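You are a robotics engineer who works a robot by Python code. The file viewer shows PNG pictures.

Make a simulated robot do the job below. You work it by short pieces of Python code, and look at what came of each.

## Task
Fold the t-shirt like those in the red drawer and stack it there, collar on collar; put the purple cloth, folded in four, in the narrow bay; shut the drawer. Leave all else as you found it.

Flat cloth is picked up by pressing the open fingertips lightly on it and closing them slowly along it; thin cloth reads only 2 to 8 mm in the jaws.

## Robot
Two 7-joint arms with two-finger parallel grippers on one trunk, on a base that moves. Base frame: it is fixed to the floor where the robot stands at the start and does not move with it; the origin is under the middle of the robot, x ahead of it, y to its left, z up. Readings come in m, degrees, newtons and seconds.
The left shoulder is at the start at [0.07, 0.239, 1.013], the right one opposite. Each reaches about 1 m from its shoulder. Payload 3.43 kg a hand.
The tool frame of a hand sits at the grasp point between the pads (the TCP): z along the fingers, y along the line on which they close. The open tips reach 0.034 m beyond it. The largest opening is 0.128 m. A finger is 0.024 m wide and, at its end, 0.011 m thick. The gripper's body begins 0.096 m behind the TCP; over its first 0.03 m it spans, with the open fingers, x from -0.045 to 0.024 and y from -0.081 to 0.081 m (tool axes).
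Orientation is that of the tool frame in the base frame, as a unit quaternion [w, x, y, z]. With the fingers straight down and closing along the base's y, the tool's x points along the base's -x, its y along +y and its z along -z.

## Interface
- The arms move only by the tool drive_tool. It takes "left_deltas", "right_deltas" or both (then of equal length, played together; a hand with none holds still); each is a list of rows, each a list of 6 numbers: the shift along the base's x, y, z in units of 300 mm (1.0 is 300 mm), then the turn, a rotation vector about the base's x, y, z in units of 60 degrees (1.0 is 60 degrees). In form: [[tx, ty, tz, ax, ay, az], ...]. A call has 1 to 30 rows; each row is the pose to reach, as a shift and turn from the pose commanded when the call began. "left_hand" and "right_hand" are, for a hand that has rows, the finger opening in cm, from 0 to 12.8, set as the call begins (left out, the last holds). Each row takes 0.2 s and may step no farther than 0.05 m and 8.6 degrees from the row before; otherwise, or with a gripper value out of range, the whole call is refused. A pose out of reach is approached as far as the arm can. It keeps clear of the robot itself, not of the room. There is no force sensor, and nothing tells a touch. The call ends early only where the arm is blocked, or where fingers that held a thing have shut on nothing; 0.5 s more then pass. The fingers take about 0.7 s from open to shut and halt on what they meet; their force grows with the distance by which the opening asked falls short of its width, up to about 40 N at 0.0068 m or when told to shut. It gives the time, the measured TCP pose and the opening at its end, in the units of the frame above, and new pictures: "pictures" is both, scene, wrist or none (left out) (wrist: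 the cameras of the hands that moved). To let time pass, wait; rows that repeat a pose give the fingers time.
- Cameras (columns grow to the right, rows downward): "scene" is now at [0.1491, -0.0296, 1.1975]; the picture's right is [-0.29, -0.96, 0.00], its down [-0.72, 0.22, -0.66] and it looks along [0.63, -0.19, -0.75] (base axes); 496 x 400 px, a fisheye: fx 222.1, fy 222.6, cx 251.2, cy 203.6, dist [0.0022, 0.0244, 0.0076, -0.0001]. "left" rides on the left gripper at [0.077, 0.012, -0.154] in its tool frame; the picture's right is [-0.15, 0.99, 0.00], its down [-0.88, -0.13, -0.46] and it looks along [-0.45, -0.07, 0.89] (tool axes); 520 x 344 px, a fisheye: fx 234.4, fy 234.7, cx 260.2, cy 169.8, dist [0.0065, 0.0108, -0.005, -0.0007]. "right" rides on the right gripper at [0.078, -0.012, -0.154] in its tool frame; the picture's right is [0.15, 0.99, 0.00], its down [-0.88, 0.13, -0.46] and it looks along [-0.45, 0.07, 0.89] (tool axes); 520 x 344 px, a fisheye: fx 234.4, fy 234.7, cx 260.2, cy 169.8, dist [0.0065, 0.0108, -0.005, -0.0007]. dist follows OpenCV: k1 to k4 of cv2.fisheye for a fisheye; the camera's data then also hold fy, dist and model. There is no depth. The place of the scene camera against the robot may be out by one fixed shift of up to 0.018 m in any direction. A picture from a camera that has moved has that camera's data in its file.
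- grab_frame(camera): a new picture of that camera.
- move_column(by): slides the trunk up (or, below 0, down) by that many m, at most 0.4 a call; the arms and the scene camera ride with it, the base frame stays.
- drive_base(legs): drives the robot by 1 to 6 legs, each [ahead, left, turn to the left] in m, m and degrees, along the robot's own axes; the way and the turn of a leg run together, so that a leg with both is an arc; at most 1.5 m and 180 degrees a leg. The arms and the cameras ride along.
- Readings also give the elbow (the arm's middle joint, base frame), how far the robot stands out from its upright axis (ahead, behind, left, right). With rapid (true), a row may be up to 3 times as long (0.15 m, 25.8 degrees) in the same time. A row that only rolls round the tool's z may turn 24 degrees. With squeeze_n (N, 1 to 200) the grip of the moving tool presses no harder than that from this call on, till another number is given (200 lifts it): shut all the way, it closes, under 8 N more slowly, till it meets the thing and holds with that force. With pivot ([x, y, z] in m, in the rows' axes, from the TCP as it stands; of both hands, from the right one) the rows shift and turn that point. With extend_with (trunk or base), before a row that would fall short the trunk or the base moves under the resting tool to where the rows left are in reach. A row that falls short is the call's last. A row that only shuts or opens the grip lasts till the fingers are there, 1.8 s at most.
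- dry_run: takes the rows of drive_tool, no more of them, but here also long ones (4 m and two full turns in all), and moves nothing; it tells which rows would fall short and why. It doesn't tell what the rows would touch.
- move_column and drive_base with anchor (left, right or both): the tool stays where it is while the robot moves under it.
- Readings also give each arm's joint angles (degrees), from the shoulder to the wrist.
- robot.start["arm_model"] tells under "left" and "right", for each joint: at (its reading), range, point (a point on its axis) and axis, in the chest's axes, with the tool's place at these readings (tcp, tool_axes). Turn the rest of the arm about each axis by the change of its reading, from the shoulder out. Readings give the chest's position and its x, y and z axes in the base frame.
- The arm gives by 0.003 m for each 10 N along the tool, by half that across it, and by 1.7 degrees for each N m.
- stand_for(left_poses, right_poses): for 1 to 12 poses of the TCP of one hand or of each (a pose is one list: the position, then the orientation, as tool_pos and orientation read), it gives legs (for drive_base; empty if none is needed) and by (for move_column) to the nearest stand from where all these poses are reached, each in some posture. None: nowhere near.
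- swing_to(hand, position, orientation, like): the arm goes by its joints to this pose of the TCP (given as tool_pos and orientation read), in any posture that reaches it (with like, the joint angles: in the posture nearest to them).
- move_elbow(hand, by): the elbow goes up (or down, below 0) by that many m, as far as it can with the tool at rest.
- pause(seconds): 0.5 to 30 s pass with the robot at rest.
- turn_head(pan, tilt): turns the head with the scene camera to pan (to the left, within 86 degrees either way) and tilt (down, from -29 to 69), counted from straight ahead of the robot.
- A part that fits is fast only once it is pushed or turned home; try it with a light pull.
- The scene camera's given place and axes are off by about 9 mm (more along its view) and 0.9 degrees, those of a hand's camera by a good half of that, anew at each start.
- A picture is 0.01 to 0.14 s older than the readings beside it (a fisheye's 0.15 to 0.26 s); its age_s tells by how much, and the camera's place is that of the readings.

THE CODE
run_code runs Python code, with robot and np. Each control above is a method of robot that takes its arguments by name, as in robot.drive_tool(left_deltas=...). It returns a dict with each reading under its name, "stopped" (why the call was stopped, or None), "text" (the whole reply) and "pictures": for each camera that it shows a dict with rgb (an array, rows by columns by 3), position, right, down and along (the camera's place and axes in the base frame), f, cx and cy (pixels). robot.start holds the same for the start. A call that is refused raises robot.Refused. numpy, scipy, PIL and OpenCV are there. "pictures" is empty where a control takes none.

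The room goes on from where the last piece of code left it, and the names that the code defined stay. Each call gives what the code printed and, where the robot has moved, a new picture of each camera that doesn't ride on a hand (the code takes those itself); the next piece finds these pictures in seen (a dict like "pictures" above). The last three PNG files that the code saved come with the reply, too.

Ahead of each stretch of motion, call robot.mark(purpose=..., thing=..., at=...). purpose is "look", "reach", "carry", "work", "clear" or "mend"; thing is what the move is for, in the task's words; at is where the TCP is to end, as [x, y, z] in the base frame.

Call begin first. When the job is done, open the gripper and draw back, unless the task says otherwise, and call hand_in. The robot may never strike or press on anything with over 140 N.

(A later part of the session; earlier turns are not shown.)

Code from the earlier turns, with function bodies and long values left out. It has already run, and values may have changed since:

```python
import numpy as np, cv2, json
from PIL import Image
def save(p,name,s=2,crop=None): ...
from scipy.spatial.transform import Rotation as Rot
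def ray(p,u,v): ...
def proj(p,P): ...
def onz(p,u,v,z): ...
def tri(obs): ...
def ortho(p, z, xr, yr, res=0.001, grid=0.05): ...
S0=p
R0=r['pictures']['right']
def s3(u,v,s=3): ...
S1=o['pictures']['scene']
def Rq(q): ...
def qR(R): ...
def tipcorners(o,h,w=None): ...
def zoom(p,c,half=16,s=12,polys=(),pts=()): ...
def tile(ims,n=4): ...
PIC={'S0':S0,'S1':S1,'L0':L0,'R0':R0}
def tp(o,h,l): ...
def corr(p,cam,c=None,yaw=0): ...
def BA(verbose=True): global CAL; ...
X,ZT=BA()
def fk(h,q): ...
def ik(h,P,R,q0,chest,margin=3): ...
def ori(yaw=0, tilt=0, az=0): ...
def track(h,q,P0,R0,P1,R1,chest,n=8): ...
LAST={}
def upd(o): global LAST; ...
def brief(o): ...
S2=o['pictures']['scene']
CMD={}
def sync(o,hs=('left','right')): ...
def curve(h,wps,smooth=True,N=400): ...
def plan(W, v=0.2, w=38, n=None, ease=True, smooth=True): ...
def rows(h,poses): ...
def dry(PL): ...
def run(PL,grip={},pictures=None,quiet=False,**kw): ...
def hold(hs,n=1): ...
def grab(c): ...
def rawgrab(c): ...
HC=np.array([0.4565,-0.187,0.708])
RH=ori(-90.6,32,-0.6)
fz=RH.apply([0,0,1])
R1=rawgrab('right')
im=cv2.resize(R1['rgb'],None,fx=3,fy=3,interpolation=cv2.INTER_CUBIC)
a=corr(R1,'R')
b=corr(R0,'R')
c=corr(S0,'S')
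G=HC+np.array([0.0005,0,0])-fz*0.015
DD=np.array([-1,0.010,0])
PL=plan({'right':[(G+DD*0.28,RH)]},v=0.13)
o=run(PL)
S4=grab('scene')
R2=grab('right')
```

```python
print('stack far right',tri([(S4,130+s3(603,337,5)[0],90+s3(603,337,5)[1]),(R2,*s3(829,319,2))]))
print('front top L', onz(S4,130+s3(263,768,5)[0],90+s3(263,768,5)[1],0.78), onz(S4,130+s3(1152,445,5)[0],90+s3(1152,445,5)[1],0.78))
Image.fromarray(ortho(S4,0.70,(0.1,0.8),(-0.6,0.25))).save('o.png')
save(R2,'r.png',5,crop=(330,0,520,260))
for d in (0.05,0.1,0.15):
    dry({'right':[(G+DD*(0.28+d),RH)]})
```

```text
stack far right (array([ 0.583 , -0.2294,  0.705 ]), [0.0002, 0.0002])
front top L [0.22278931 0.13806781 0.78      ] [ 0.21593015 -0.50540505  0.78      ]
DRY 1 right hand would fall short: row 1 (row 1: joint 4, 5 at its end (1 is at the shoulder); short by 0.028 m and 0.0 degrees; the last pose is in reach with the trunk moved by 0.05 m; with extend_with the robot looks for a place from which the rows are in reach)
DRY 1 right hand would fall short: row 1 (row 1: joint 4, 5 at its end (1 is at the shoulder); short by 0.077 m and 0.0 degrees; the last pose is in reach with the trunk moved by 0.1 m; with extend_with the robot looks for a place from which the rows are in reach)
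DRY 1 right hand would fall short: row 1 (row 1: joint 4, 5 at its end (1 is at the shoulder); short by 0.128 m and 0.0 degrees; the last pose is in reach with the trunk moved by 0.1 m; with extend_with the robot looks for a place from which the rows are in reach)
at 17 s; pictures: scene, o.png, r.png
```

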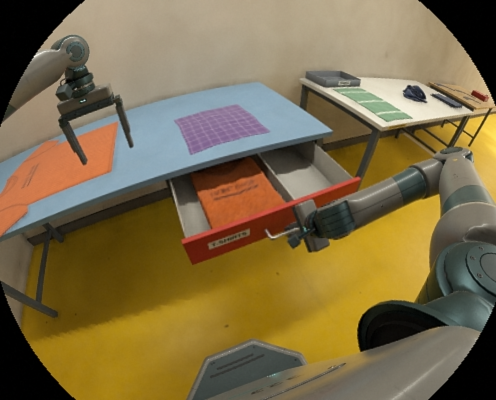

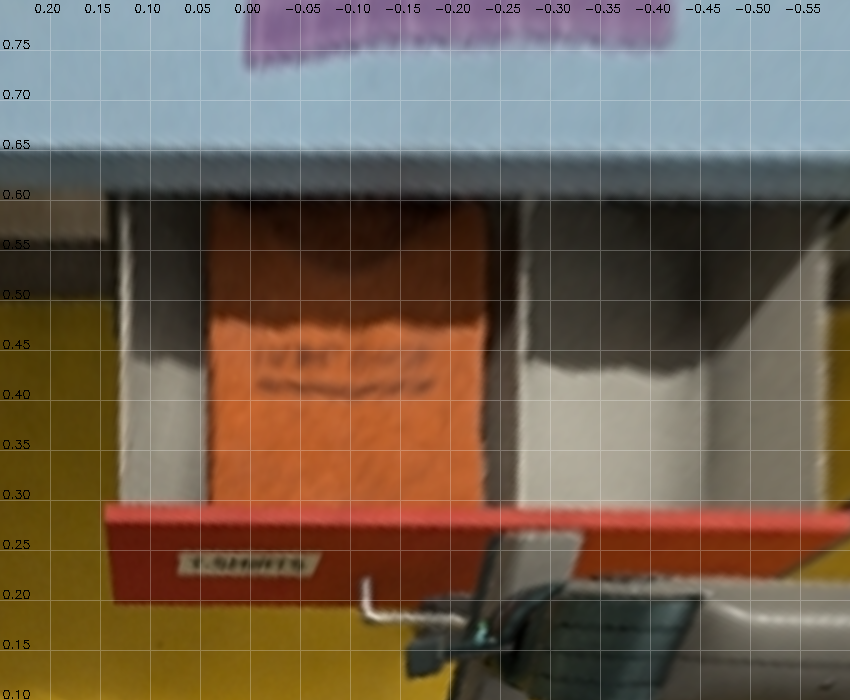

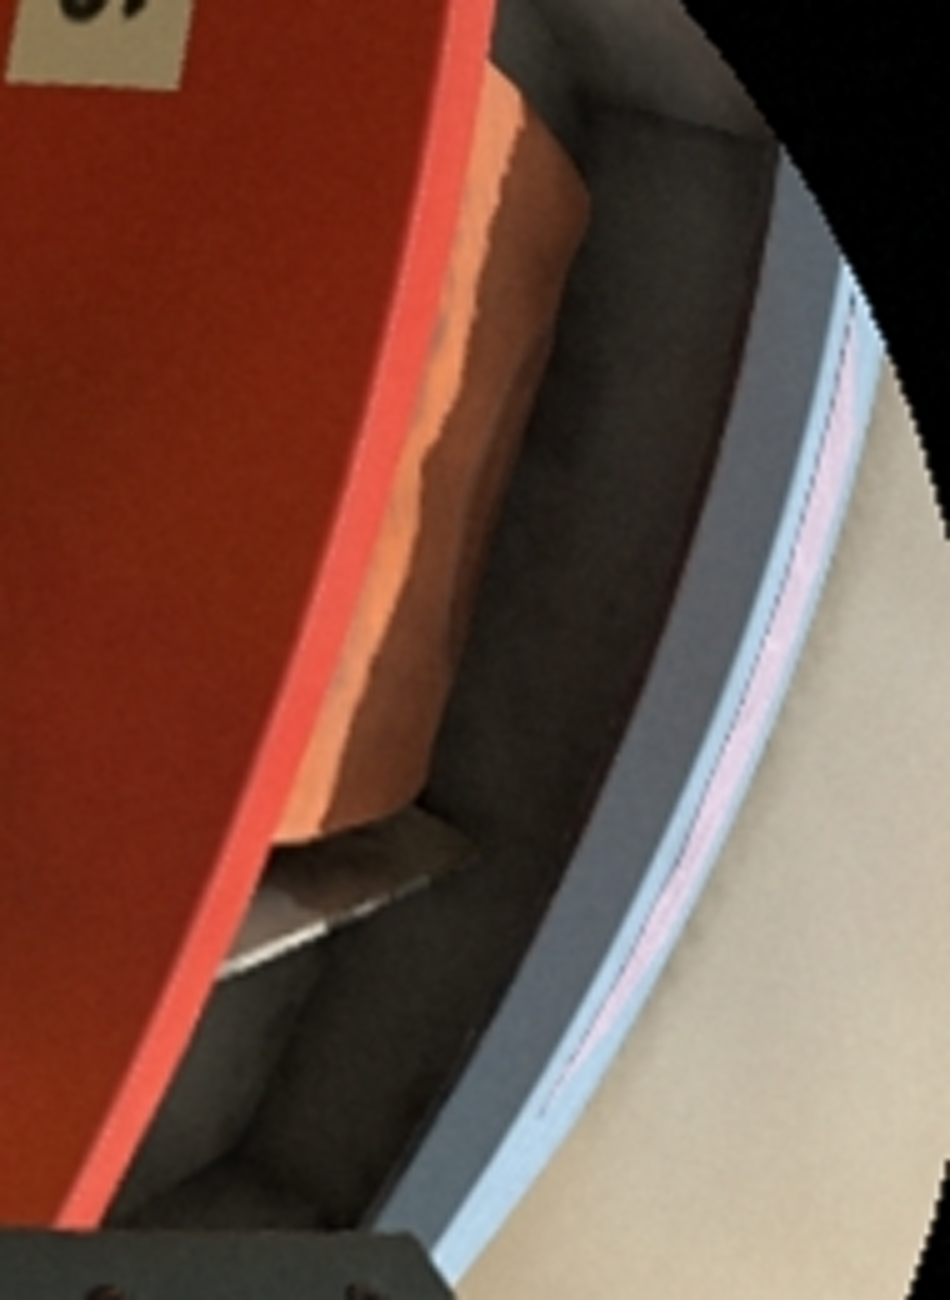

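```python
def ony(p,u,v,y):
    o_,d=ray(p,u,v); return o_+d*(y-o_[1])/d[1]
def onx(p,u,v,x):
    o_,d=ray(p,u,v); return o_+d*(x-o_[0])/d[0]
f=lambda u,v:(330+s3(u,v,5)[0],s3(u,v,5)[1])
print('back left corner',ony(R2,*f(590,97),0.118),ony(R2,*f(770,140),0.118))
print('back right floor',ony(R2,*f(240,1155),-0.49))
for y in(-0.24,-0.25,-0.26): print('div',ony(R2,*f(475,852),y),ony(R2,*f(230,972),y), ony(S4,130+s3(740,445,5)[0],90+s3(740,445,5)[1],y))
print('stack far left',ony(R2,*f(590,205),0.035))
```

```text
back left corner [0.69244313 0.118      0.6623813 ] [0.69045505 0.118      0.75811859]
back right floor [ 0.67058875 -0.49        0.67169523]
div [ 0.58722571 -0.24        0.73548405] [ 0.35614841 -0.24        0.73709433] [ 0.36957161 -0.24        0.74738946]
div [ 0.62436539 -0.25        0.72747347] [ 0.37651327 -0.25        0.72920064] [ 0.38444952 -0.25        0.73168324]
div [ 0.66150507 -0.26        0.71946288] [ 0.39687813 -0.26        0.72130696] [ 0.39932744 -0.26        0.71597703]
stack far left [0.5943866 0.035     0.6992714]
at 17 s; pictures: none, as the robot has not moved
```

```python
robot.mark(purpose="work",thing="red drawer",at=list(G+DD*0.41))
o=upd(robot.move_column(by=0.14,anchor='right')); brief(o)
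sync(o,['left'])
Pn=np.array(o['right_tool_pos']); 
CMD['right']=(Pn-np.array([-0.001,0.002,0.0012]),RH)
P0=CMD['right'][0].copy()
dry({'right':[(P0+DD*0.07,RH),(P0+DD*0.13,RH)]})
```

```text
t 22.4 stopped None base [-0.2805, 0.1508, 0.2] chest [-0.2762, 0.1483, 1.201]
  left [0.4219, 0.261, 1.1189] [-0.001, -0.001, 1.0, 0.001] w 0.128 [104.5, 20.1, -91.1, 72.0, 101.7, -97.9, 52.5]
  right [0.1681, -0.1823, 0.7221] [0.194, 0.682, 0.678, 0.193] w 0.0117 [-0.3, 55.5, -34.8, 131.2, -163.8, 72.0, -33.8]
DRY 2 right hand would fall short: row 1, 2 (row 1: joint 5 at its end (1 is at the shoulder); short by 0.046 m and 0.0 degrees; another posture of the arm reaches the last pose; with extend_with the robot looks for a place from which the rows are in reach)
at 22 s; pictures: scene
```

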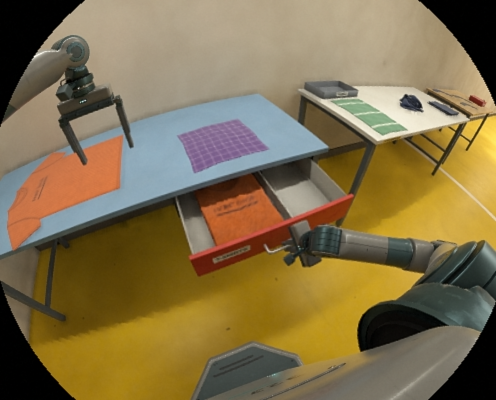

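```python
bar0=P0+fz*0.015
def hp(d,t):
    R=ori(-90.6,t,-0.6); return (bar0+DD*d-R.apply([0,0,0.015]),R)
for t in(20,10,2):
    print(t); dry(plan({'right':[hp(0.08,t),hp(0.15,t)]},v=0.1))
```

```text
20
DRY 9 right hand would fall short: row 9 (row 9: joint 4, 5 at its end (1 is at the shoulder); short by 0.004 m and 0.0 degrees; the last pose is in reach with the trunk moved by 0.05 m; with extend_with the robot looks for a place from which the rows are in reach)
10
DRY 9 every row is in reach
2
DRY 9 every row is in reach
at 22 s; pictures: scene
```

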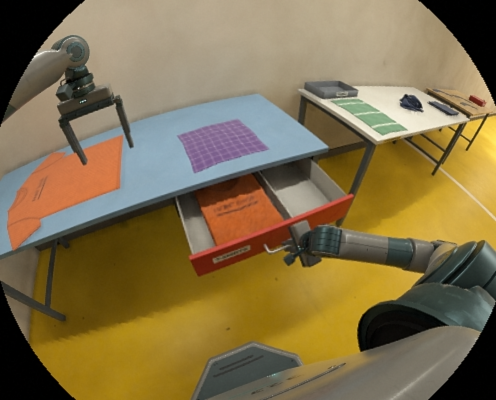

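```python
o=run(plan({'right':[hp(0.07,14)]},v=0.08,w=20))
d=0.07
while d<0.149:
    e=(np.array(o['right_tool_pos'])-CMD['right'][0])[0]
    if e>0.003 or o['stopped'] or o['right_gripper_width']>0.0135: break
    d+=0.02
    o=run({'right':[hp(d-0.01,14),hp(d,14)]})
print(d)
S5=grab('scene'); R3=grab('right')
Image.fromarray(ortho(S5,0.70,(0.0,0.7),(-0.6,0.25))).save('o.png')
save(R3,'r.png',2)
```

```text
right pos [0.1028, -0.1813, 0.7254] err mm [-0.6  2.3  2.7] ang [-0.4 -0.4  0.1] w 0.0117 q [3.2, 57.9, -36.0, 135.2, -146.5, 85.5, -34.1] chest z 1.201
right pos [0.0833, -0.1811, 0.7254] err mm [-0.1  2.3  2.7] ang [-0.4 -0.2  0.1] w 0.0117 q [0.5, 59.2, -36.1, 137.4, -148.0, 84.9, -32.4] chest z 1.201
right pos [0.0631, -0.1809, 0.7254] err mm [-0.3  2.3  2.7] ang [-0.3 -0.1  0.2] w 0.0117 q [-3.2, 60.1, -35.2, 139.6, -149.9, 84.3, -31.3] chest z 1.2017
right pos [0.0425, -0.1806, 0.7254] err mm [-0.9  2.4  2.7] ang [-0.3 -0.1  0.2] w 0.0117 q [-6.3, 61.4, -35.3, 141.7, -152.1, 83.5, -29.5] chest z 1.2017
right pos [0.023, -0.1804, 0.7254] err mm [-0.4  2.4  2.7] ang [-0.3 -0.1  0.2] w 0.0117 q [-9.5, 62.6, -35.5, 143.6, -154.7, 82.6, -27.8] chest z 1.2017
0.15
at 28 s; pictures: scene, o.png, r.png
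```

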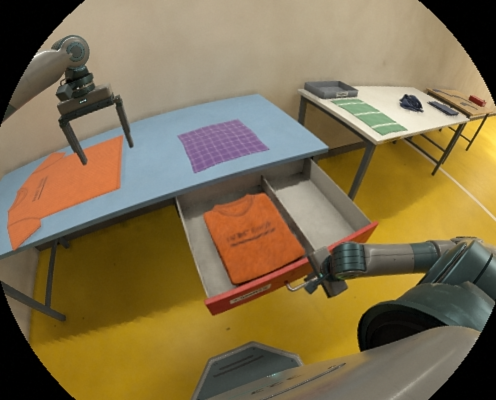

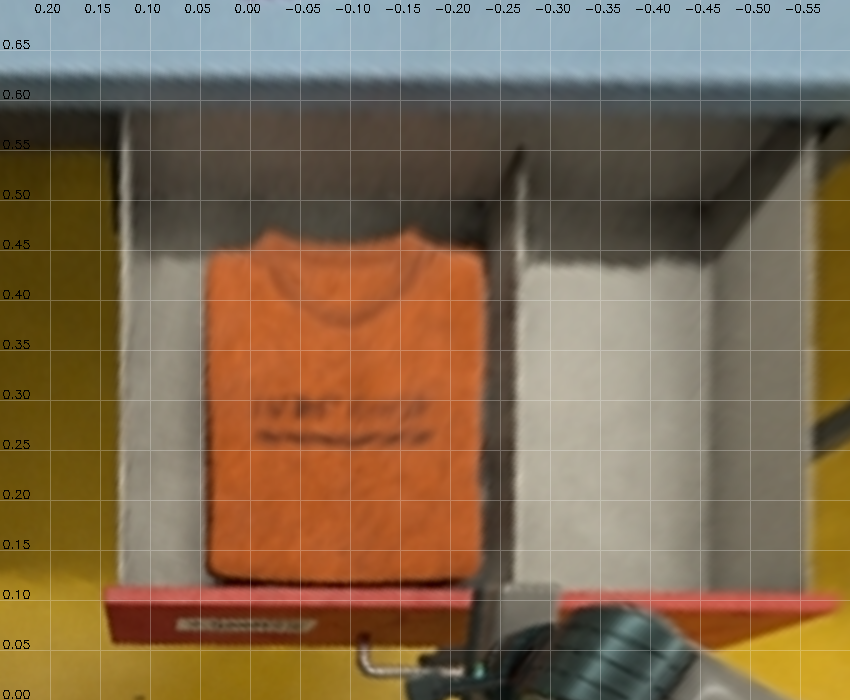

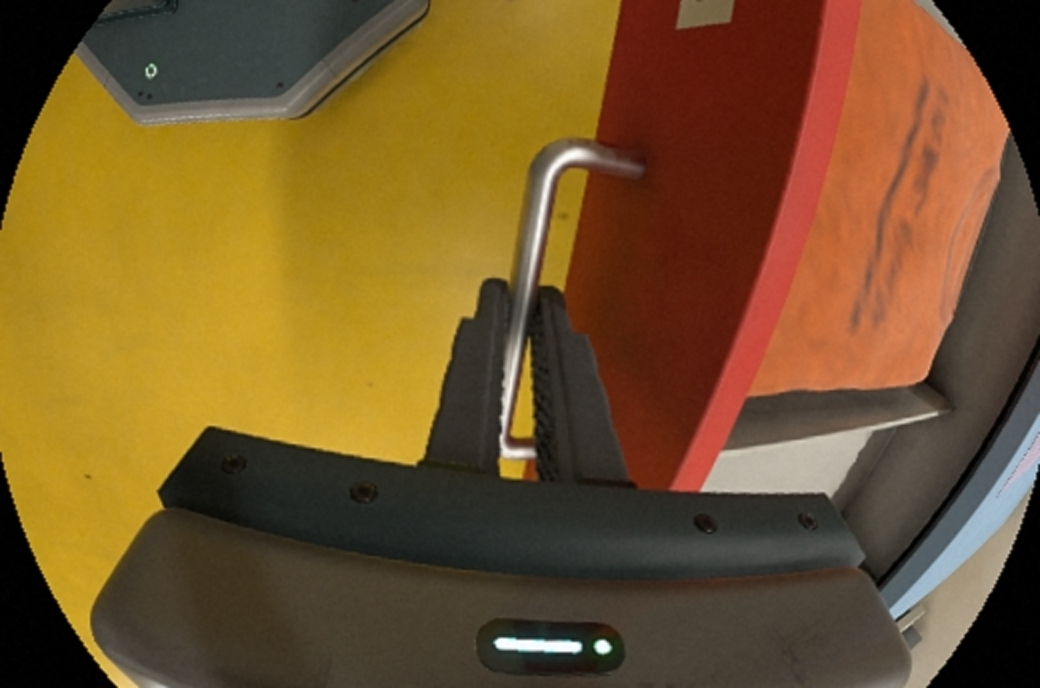

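```python
Pc,Rc=CMD['right']
PL=plan({'right':[(Pc-Rc.apply([0,0,0.07]),Rc),(np.array([0.12,-0.19,1.03]),ori(0))]})
dry(PL)
robot.mark(purpose="clear",thing="red drawer handle",at=[0.12,-0.19,1.03])
PL['right']=[CMD['right']]+PL['right']
o=run(PL,grip={'right':3.0})
S6=grab('scene'); R4=grab('right'); R4raw=rawgrab('right'); S6raw=rawgrab('scene')
save(R4,'r.png',3)
Image.fromarray(ortho(R4,0.70,(0.0,0.6),(-0.6,0.2),res=0.0006)).save('o.png')
```

```text
DRY 15 right hand would fall short: row 1, 2, 3, 4, 5, 6, 7, 8, 9, 10, 11, 12, 13, 14, 15 (row 1: joint 4 at its end (1 is at the shoulder); short by 0.018 m and 0.0 degrees; another posture of the arm reaches the last pose; with extend_with the robot looks for a place from which the rows are in reach)
right pos [0.0211, -0.1816, 0.7283] err mm [ -98.9    8.4 -301.7] ang [ 10.6 -10.7 -89.9] w 0.0298 q [-9.4, 63.2, -35.2, 143.9, -153.5, 82.6, -27.6] chest z 1.2017
at 29 s; pictures: scene, r.png, o.png
```

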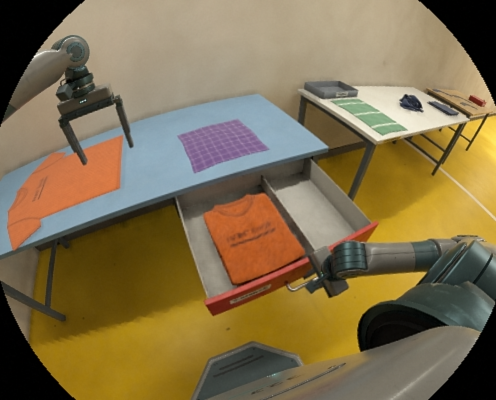

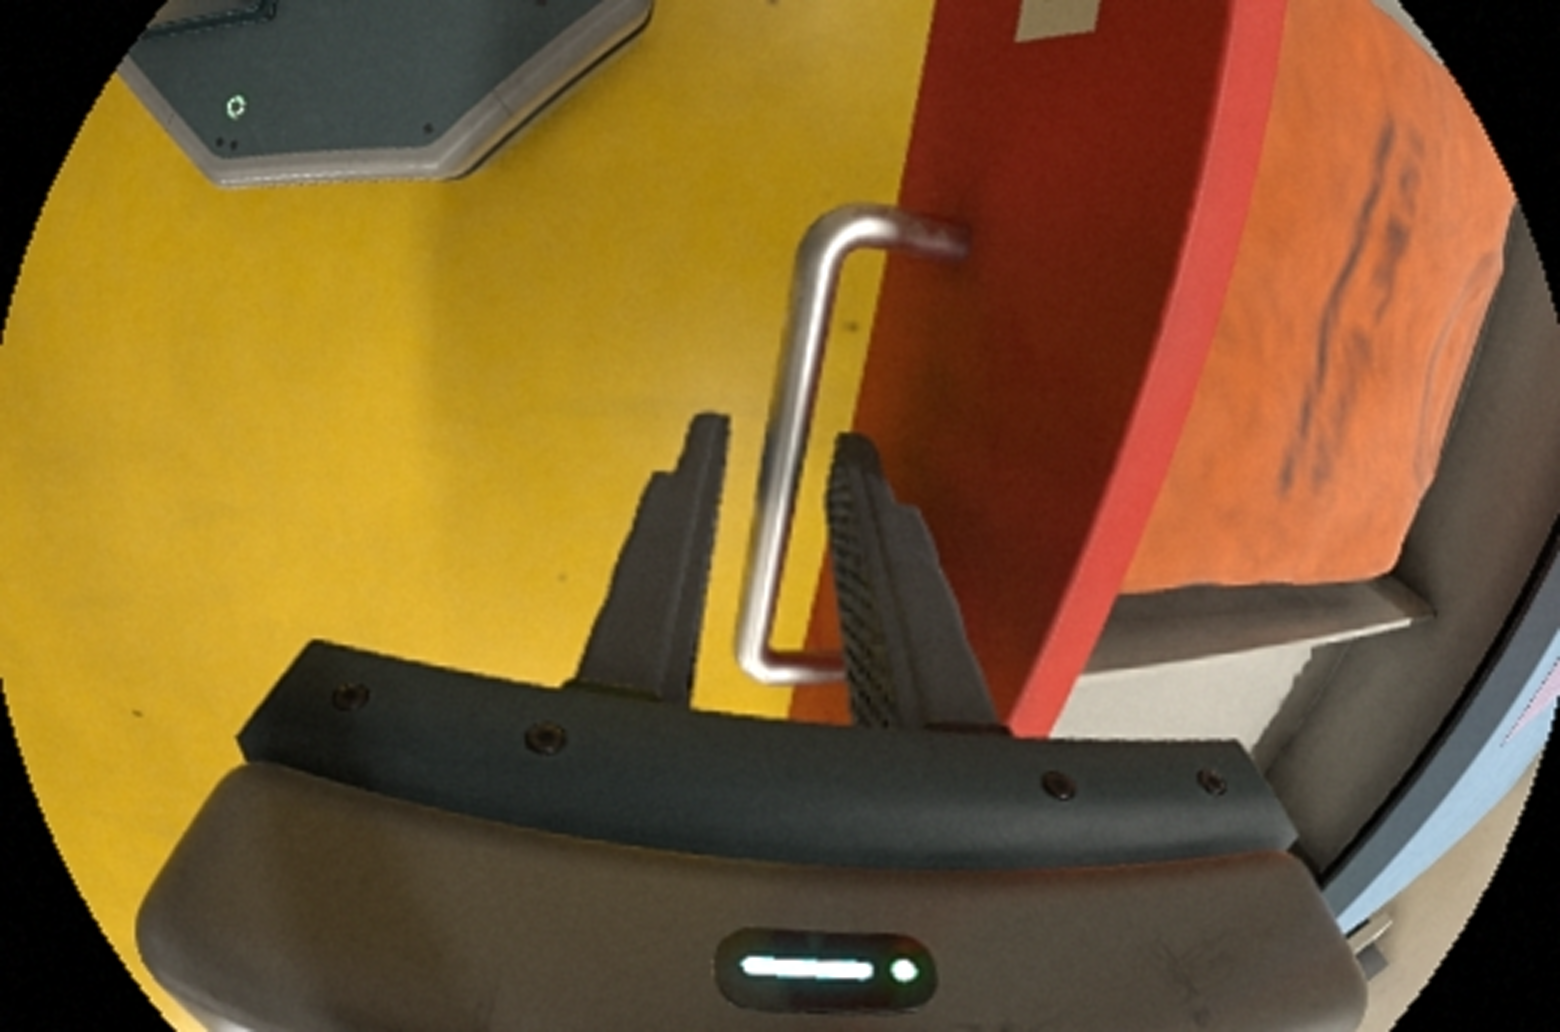

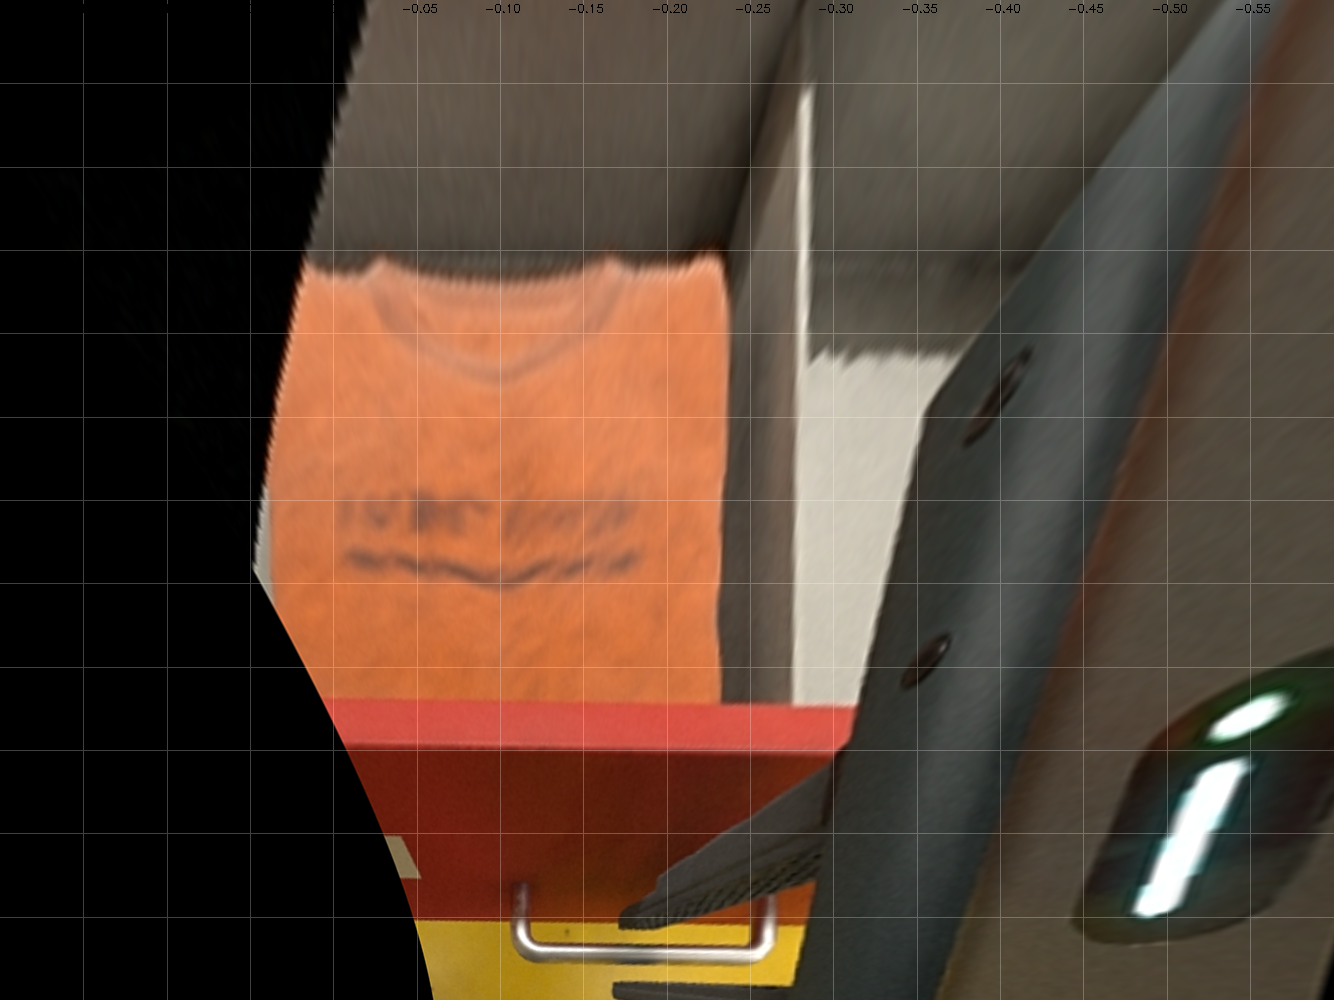

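```python
print(LAST['text'][:400], LAST['stopped'])
def run(PL,grip={},pictures=None,quiet=False,check=True,**kw):
    n=len(next(iter(PL.values())))
    if check and n>2:
        idx=np.unique(np.linspace(0,n-1,min(n,30)).round().astype(int))
        t=robot.dry_run(**{h+'_deltas':rows(h,[PL[h][i] for i in idx]) for h in PL})['text']
        if 'short' in t or 'every row' not in t: raise RuntimeError(t)
    for i in range(0,n,30):
        a={h+'_deltas':rows(h,PL[h][i:i+30]) for h in PL}
        if i==0: a.update({h+'_hand':g for h,g in grip.items()})
        if pictures and i+30>=n: a['pictures']=pictures
        o=upd(robot.drive_tool(**a,**kw))
        far=max(np.linalg.norm(np.array(o[h+'_tool_pos'])-PL[h][i:i+30][-1][0]) for h in PL)
        if o['stopped'] or far>0.015:
            sync(o,list(PL)); raise RuntimeError('STOPPED '+str(o['stopped'])+' '+o['text'])
        for h in PL: CMD[h]=PL[h][i:i+30][-1]
    if not quiet:
        for h in PL: print(h,'pos',o[h+'_tool_pos'],'err mm',((np.array(o[h+'_tool_pos'])-CMD[h][0])*1000).round(1),'ang',np.degrees((Rq(o[h+'_orientation'])*CMD[h][1].inv()).as_rotvec()).round(1),'w',o[h+'_gripper_width'],'q',o[h+'_joint angles'],'chest z',o['chest position'][2])
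    return o
sync(LAST)
Pc,Rc=CMD['right']
W=[(np.array([0.023,-0.205,0.74]),ori(-90,7,0)),(np.array([0.023,-0.235,0.785]),ori(-90,0,0)),(np.array([0.04,-0.26,0.86]),ori(-75,0,0)),(np.array([0.13,-0.22,1.03]),ori(0))]
PL=plan({'right':W}); dry(PL)
```

```text
t: 29.1
left_tool_pos: [0.4218, 0.2607, 1.1193]
left_orientation: [-0.001, 0.0, 1.0, 0.001]
left_gripper_width: 0.128
left_joint angles: [104.5, 20.1, -91.1, 71.9, 101.7, -97.9, 52.5]
left_elbow: [0.19, 0.506, 1.305]
right_tool_pos: [0.0211, -0.1816, 0.7283]
right_orientation: [0.084, 0.705, 0.7, 0.083]
right_gripper_width: 0.0298
right_joint angles: [-9.4, 63.2, -35.2, 143.9, -153.5, 82.6, -27.6] None
DRY 16 every row is in reach
at 29 s; pictures: scene
```

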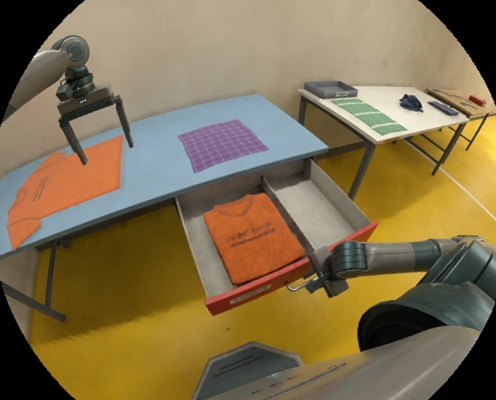

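```python
robot.mark(purpose="clear",thing="red drawer handle",at=[0.13,-0.22,1.03])
o=run(PL)
S6=grab('scene'); R4=grab('right'); R4raw=rawgrab('right'); S6raw=rawgrab('scene')
save(R4,'r.png',3)
Image.fromarray(ortho(R4,0.70,(0.0,0.6),(-0.6,0.2),res=0.0006)).save('o.png')
Image.fromarray(ortho(S6,0.82,(0.4,1.35),(0.1,1.3))).save('o2.png')
```

```text
right pos [0.1298, -0.2203, 1.0302] err mm [-0.2 -0.3  0.2] ang [ 0.5  0.1 -0.3] w 0.0298 q [62.1, 69.4, -43.1, 134.5, -82.3, 110.8, -117.0] chest z 1.2016
at 33 s; pictures: scene, r.png, o.png, o2.png
```

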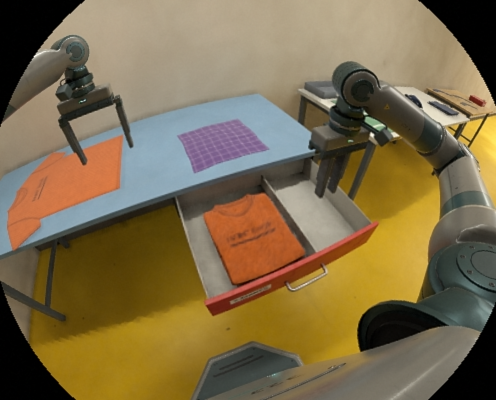

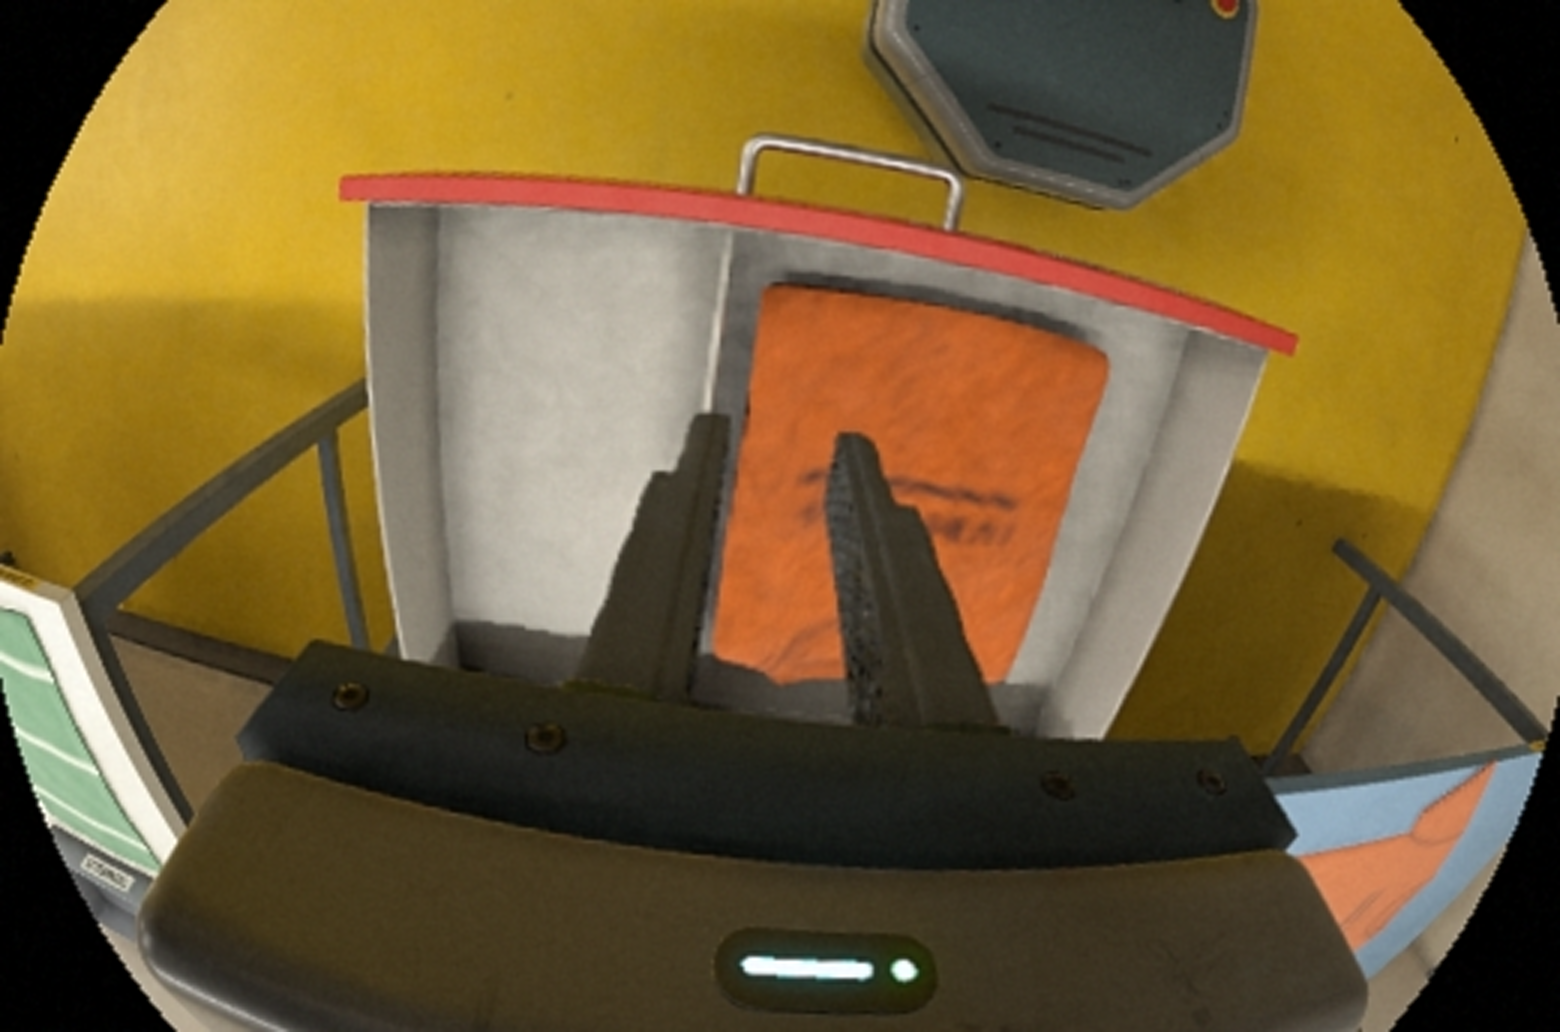

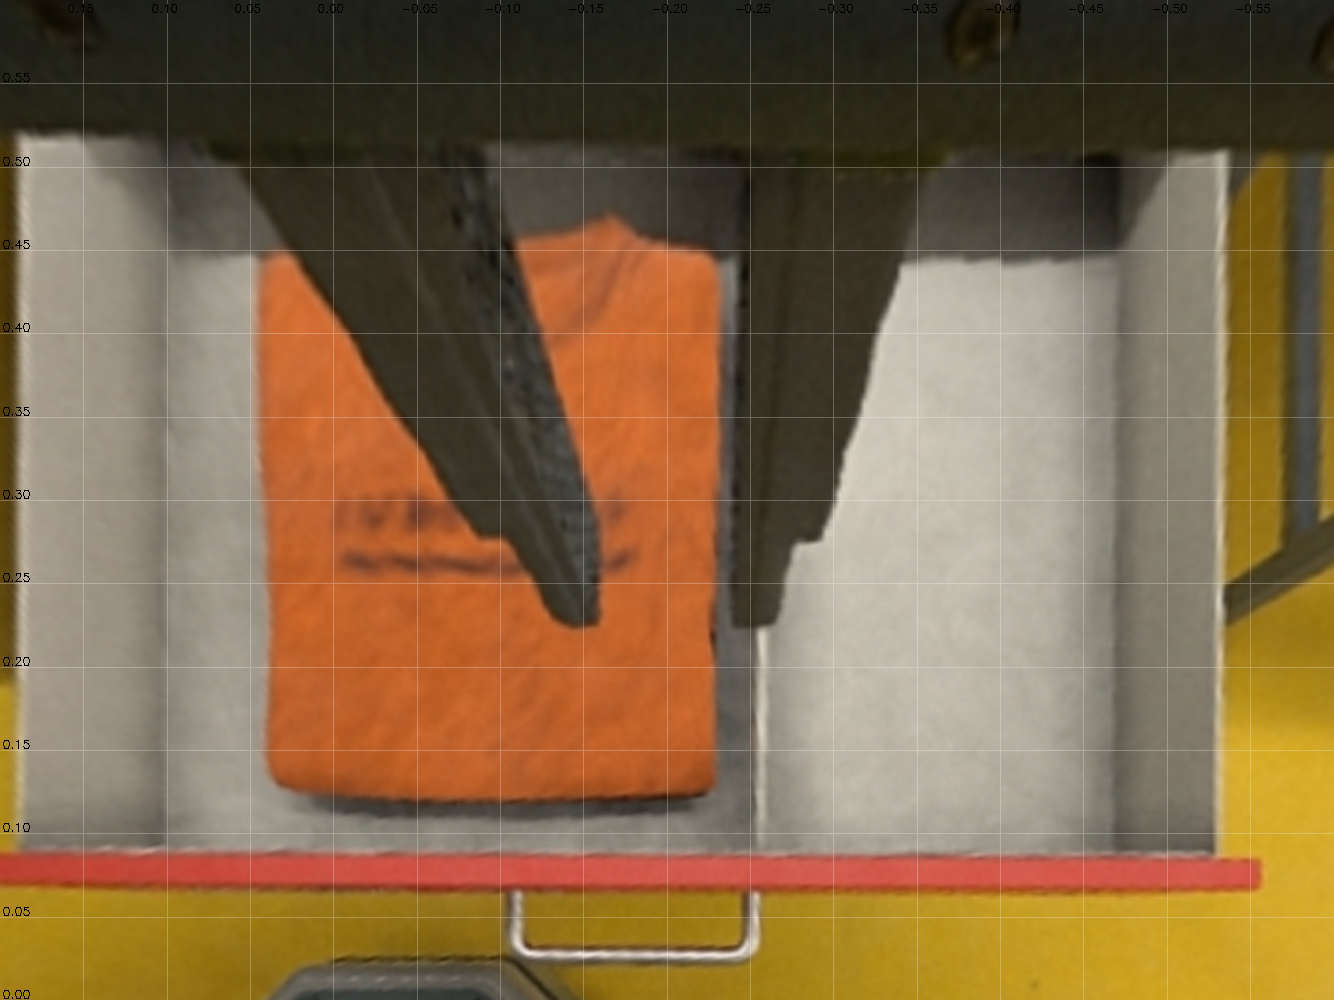

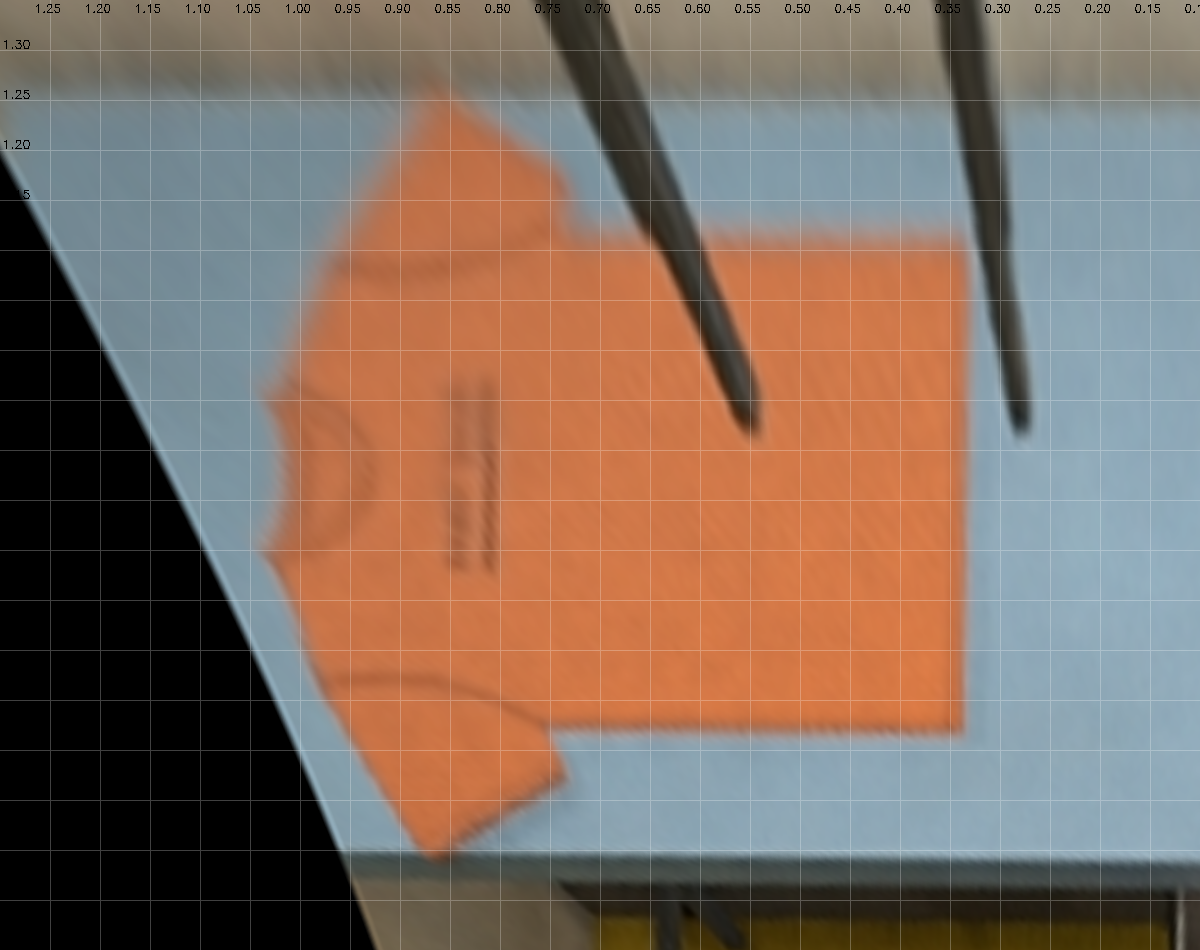

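```python
a=corr(S1,'S')
print('table FL corner',onz(a,*s3(313,424),0.819))
print('wall floor',onz(R4,*s3(1410,575),0),onz(R4,*s3(1525,230),0),onz(R4,*s3(1305,760),0))
print('left foot',onz(R4,*s3(1338,545),0),'back wall',onz(R4,*s3(130,612),0),onz(R4,*s3(290,660),0))
print('bay',[onz(R4,*s3(u,v),0.665).round(3) for u,v in((438,212),(452,620),(1187,330),(1040,700))])
print('stack', tri([(R4,*s3(779,684)),(S6,*proj(S6,[0.472,-0.163,0.70]))]))
def sim(h,poses,base,q=None,verbose=True):
    # base = x,y,heading,chest z
    Rb=Rot.from_euler('z',base[2],degrees=True); q=np.array(LAST[h+'_joint angles']) if q is None else q
    ch=np.array([0.004,0,base[3]]); P,R,_=fk(h,q); P=P+ch
    for Pw,Rw in poses:
        P1=Rb.inv().apply(np.array(Pw)-[base[0],base[1],0]); R1_=Rb.inv()*Rw
        q,e=track(h,q,P,R,P1,R1_,ch,4); P,R=P1,R1_
        pts=Rb.apply(fk(h,q)[2]+ch)+[base[0],base[1],0]
        if verbose: print('  ',h[0],np.round(Pw,2),q.round().astype(int),round(e,1),'el',pts[3].round(2))
    return q
for base in([0.22,0.665,0,1.2],[0.25,0.665,0,1.32]):
    print(base)
    for h,y,yw in(('left',0.972,90),('right',0.357,-90)):
        sim(h,[([0.732,y,0.853],ori(yw)),([0.68,y,1.15],ori(yw,10)),([0.62,y,1.42],ori(yw,35)),([0.8,y,1.12],ori(yw,15)),([1.02,y,0.86],ori(yw,0))],base)
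```

```text
table FL corner [0.49845922 1.28159795 0.819     ]
wall floor [0.60123616 1.66675311 0.        ] [-0.41116237  1.62931692  0.        ] [1.31308839 1.69893484 0.        ]
left foot [0.5483673  1.27083571 0.        ] back wall [ 1.2520453  -1.98375021  0.        ] [ 1.26394376 -1.3376297   0.        ]
bay [array([ 0.097, -0.486,  0.665]), array([ 0.478, -0.49 ,  0.665]), array([0.097, 0.124, 0.665]), array([0.496, 0.115, 0.665])]
stack (array([ 0.4779, -0.1658,  0.6925]), [0.0007, 0.0007])
[0.22, 0.665, 0, 1.2]
   l [0.73 0.97 0.85] [  85   57 -103  117   80  -77  152] 0.0 el [0.55 1.25 1.17]
   l [0.68 0.97 1.15] [115  62 -87 129 106 -98 158] 0.0 el [0.5  1.27 1.3 ]
   l [0.62 0.97 1.42] [ 142   56  -74  117  114 -112  157] 0.0 el [0.44 1.24 1.42]
   l [0.8  0.97 1.12] [109  56 -91 114  93 -91 148] 0.0 el [0.54 1.24 1.29]
   l [1.02 0.97 0.86] [ 84  23 -96  41  93 -80 108] 0.0 el [0.69 1.04 1.15]
   r [0.73 0.36 0.85] [  47   52  -51  117 -111  103  -36] 0.0 el [0.51 0.11 1.02]
   r [0.68 0.36 1.15] [ 92  59 -58 129 -77 112 -19] 0.0 el [0.53 0.07 1.23]
   r [0.62 0.36 1.42] [142  57 -74 117 -66 112 -23] 0.0 el [0.44 0.09 1.41]
   r [0.8  0.36 1.12] [109  56 -92 114 -87  91 -32] 0.0 el [0.54 0.09 1.29]
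   r [1.02 0.36 0.86] [ 84  23 -96  41 -87  80 -72] 0.0 el [0.69 0.29 1.15]
[0.25, 0.665, 0, 1.32]
   l [0.73 0.97 0.85] [  71   55 -104  114   67  -68  155] 0.0 el [0.57 1.24 1.22]
   l [0.68 0.97 1.15] [100  67 -89 140  91 -91 164] 0.0 el [0.52 1.29 1.35]
   l [0.62 0.97 1.42] [ 167   65 -110  139  115  -90  161] 12.6 el [0.38 1.28 1.52]
   l [0.8  0.97 1.12] [ 123   54 -129  124   86  -64  157] 0.0 el [0.56 1.24 1.45]
   l [1.02 0.97 0.86] [  81   22 -118   42  108  -63  108] 0.0 el [0.72 1.04 1.24]
   r [0.73 0.36 0.85] [  33   51  -53  114 -124   93  -39] 0.0 el [0.5  0.11 1.09]
   r [0.68 0.36 1.15] [ 63  60 -44 140 -91 112 -17] 0.0 el [0.54 0.07 1.24]
   r [0.62 0.36 1.42] [121  63 -55 139 -65 112 -10] 12.4 el [0.5  0.06 1.45]
   r [0.8  0.36 1.12] [  84   60  -78  124 -102   91  -27] 0.0 el [0.56 0.07 1.3 ]
   r [1.02 0.36 0.86] [  70   24  -83   42 -101   76  -71] 0.0 el [0.7  0.28 1.19]
at 33 s; pictures: none, as the robot has not moved
```

```python
robot.mark(purpose="reach",thing="t-shirt",at=[0.732,0.972,0.853])
o=robot.drive_base(legs=[[0.10,0.43,0],[0.40,0.085,0]]); brief(o)
o=upd(robot.turn_head(pan=0,tilt=45)); sync(o); brief(o)
S7raw=o['pictures']['scene']; S7=corr(S7raw,'S')
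L1=grab('left'); R5=grab('right')
save(S7,'s.png',3)
Image.fromarray(ortho(S7,0.82,(0.4,1.35),(0.1,1.3))).save('o2.png')
save(L1,'l.png',2)
```

```text
t 38.4 stopped None base [0.215, 0.6653, -0.4] chest [0.2213, 0.6613, 1.2015]
  left [0.9194, 0.7711, 1.1185] [-0.002, 0.002, 1.0, 0.001] w 0.128 [104.5, 20.2, -91.1, 72.1, 101.7, -97.9, 52.6]
  right [0.6252, 0.2913, 1.0299] [-0.001, 0.005, 1.0, 0.004] w 0.0298 [62.1, 69.4, -43.1, 134.5, -82.3, 110.7, -117.0]
t 39.6 stopped None base [0.215, 0.6653, -0.4] chest [0.2207, 0.6613, 1.2016]
  left [0.9187, 0.771, 1.1192] [-0.001, 0.002, 1.0, 0.001] w 0.128 [104.5, 20.2, -91.1, 72.1, 101.7, -97.9, 52.6]
  right [0.6247, 0.2912, 1.0301] [0.0, 0.006, 1.0, 0.004] w 0.0298 [62.1, 69.4, -43.2, 134.5, -82.3, 110.8, -117.0]
at 40 s; pictures: scene, s.png, o2.png, l.png
```

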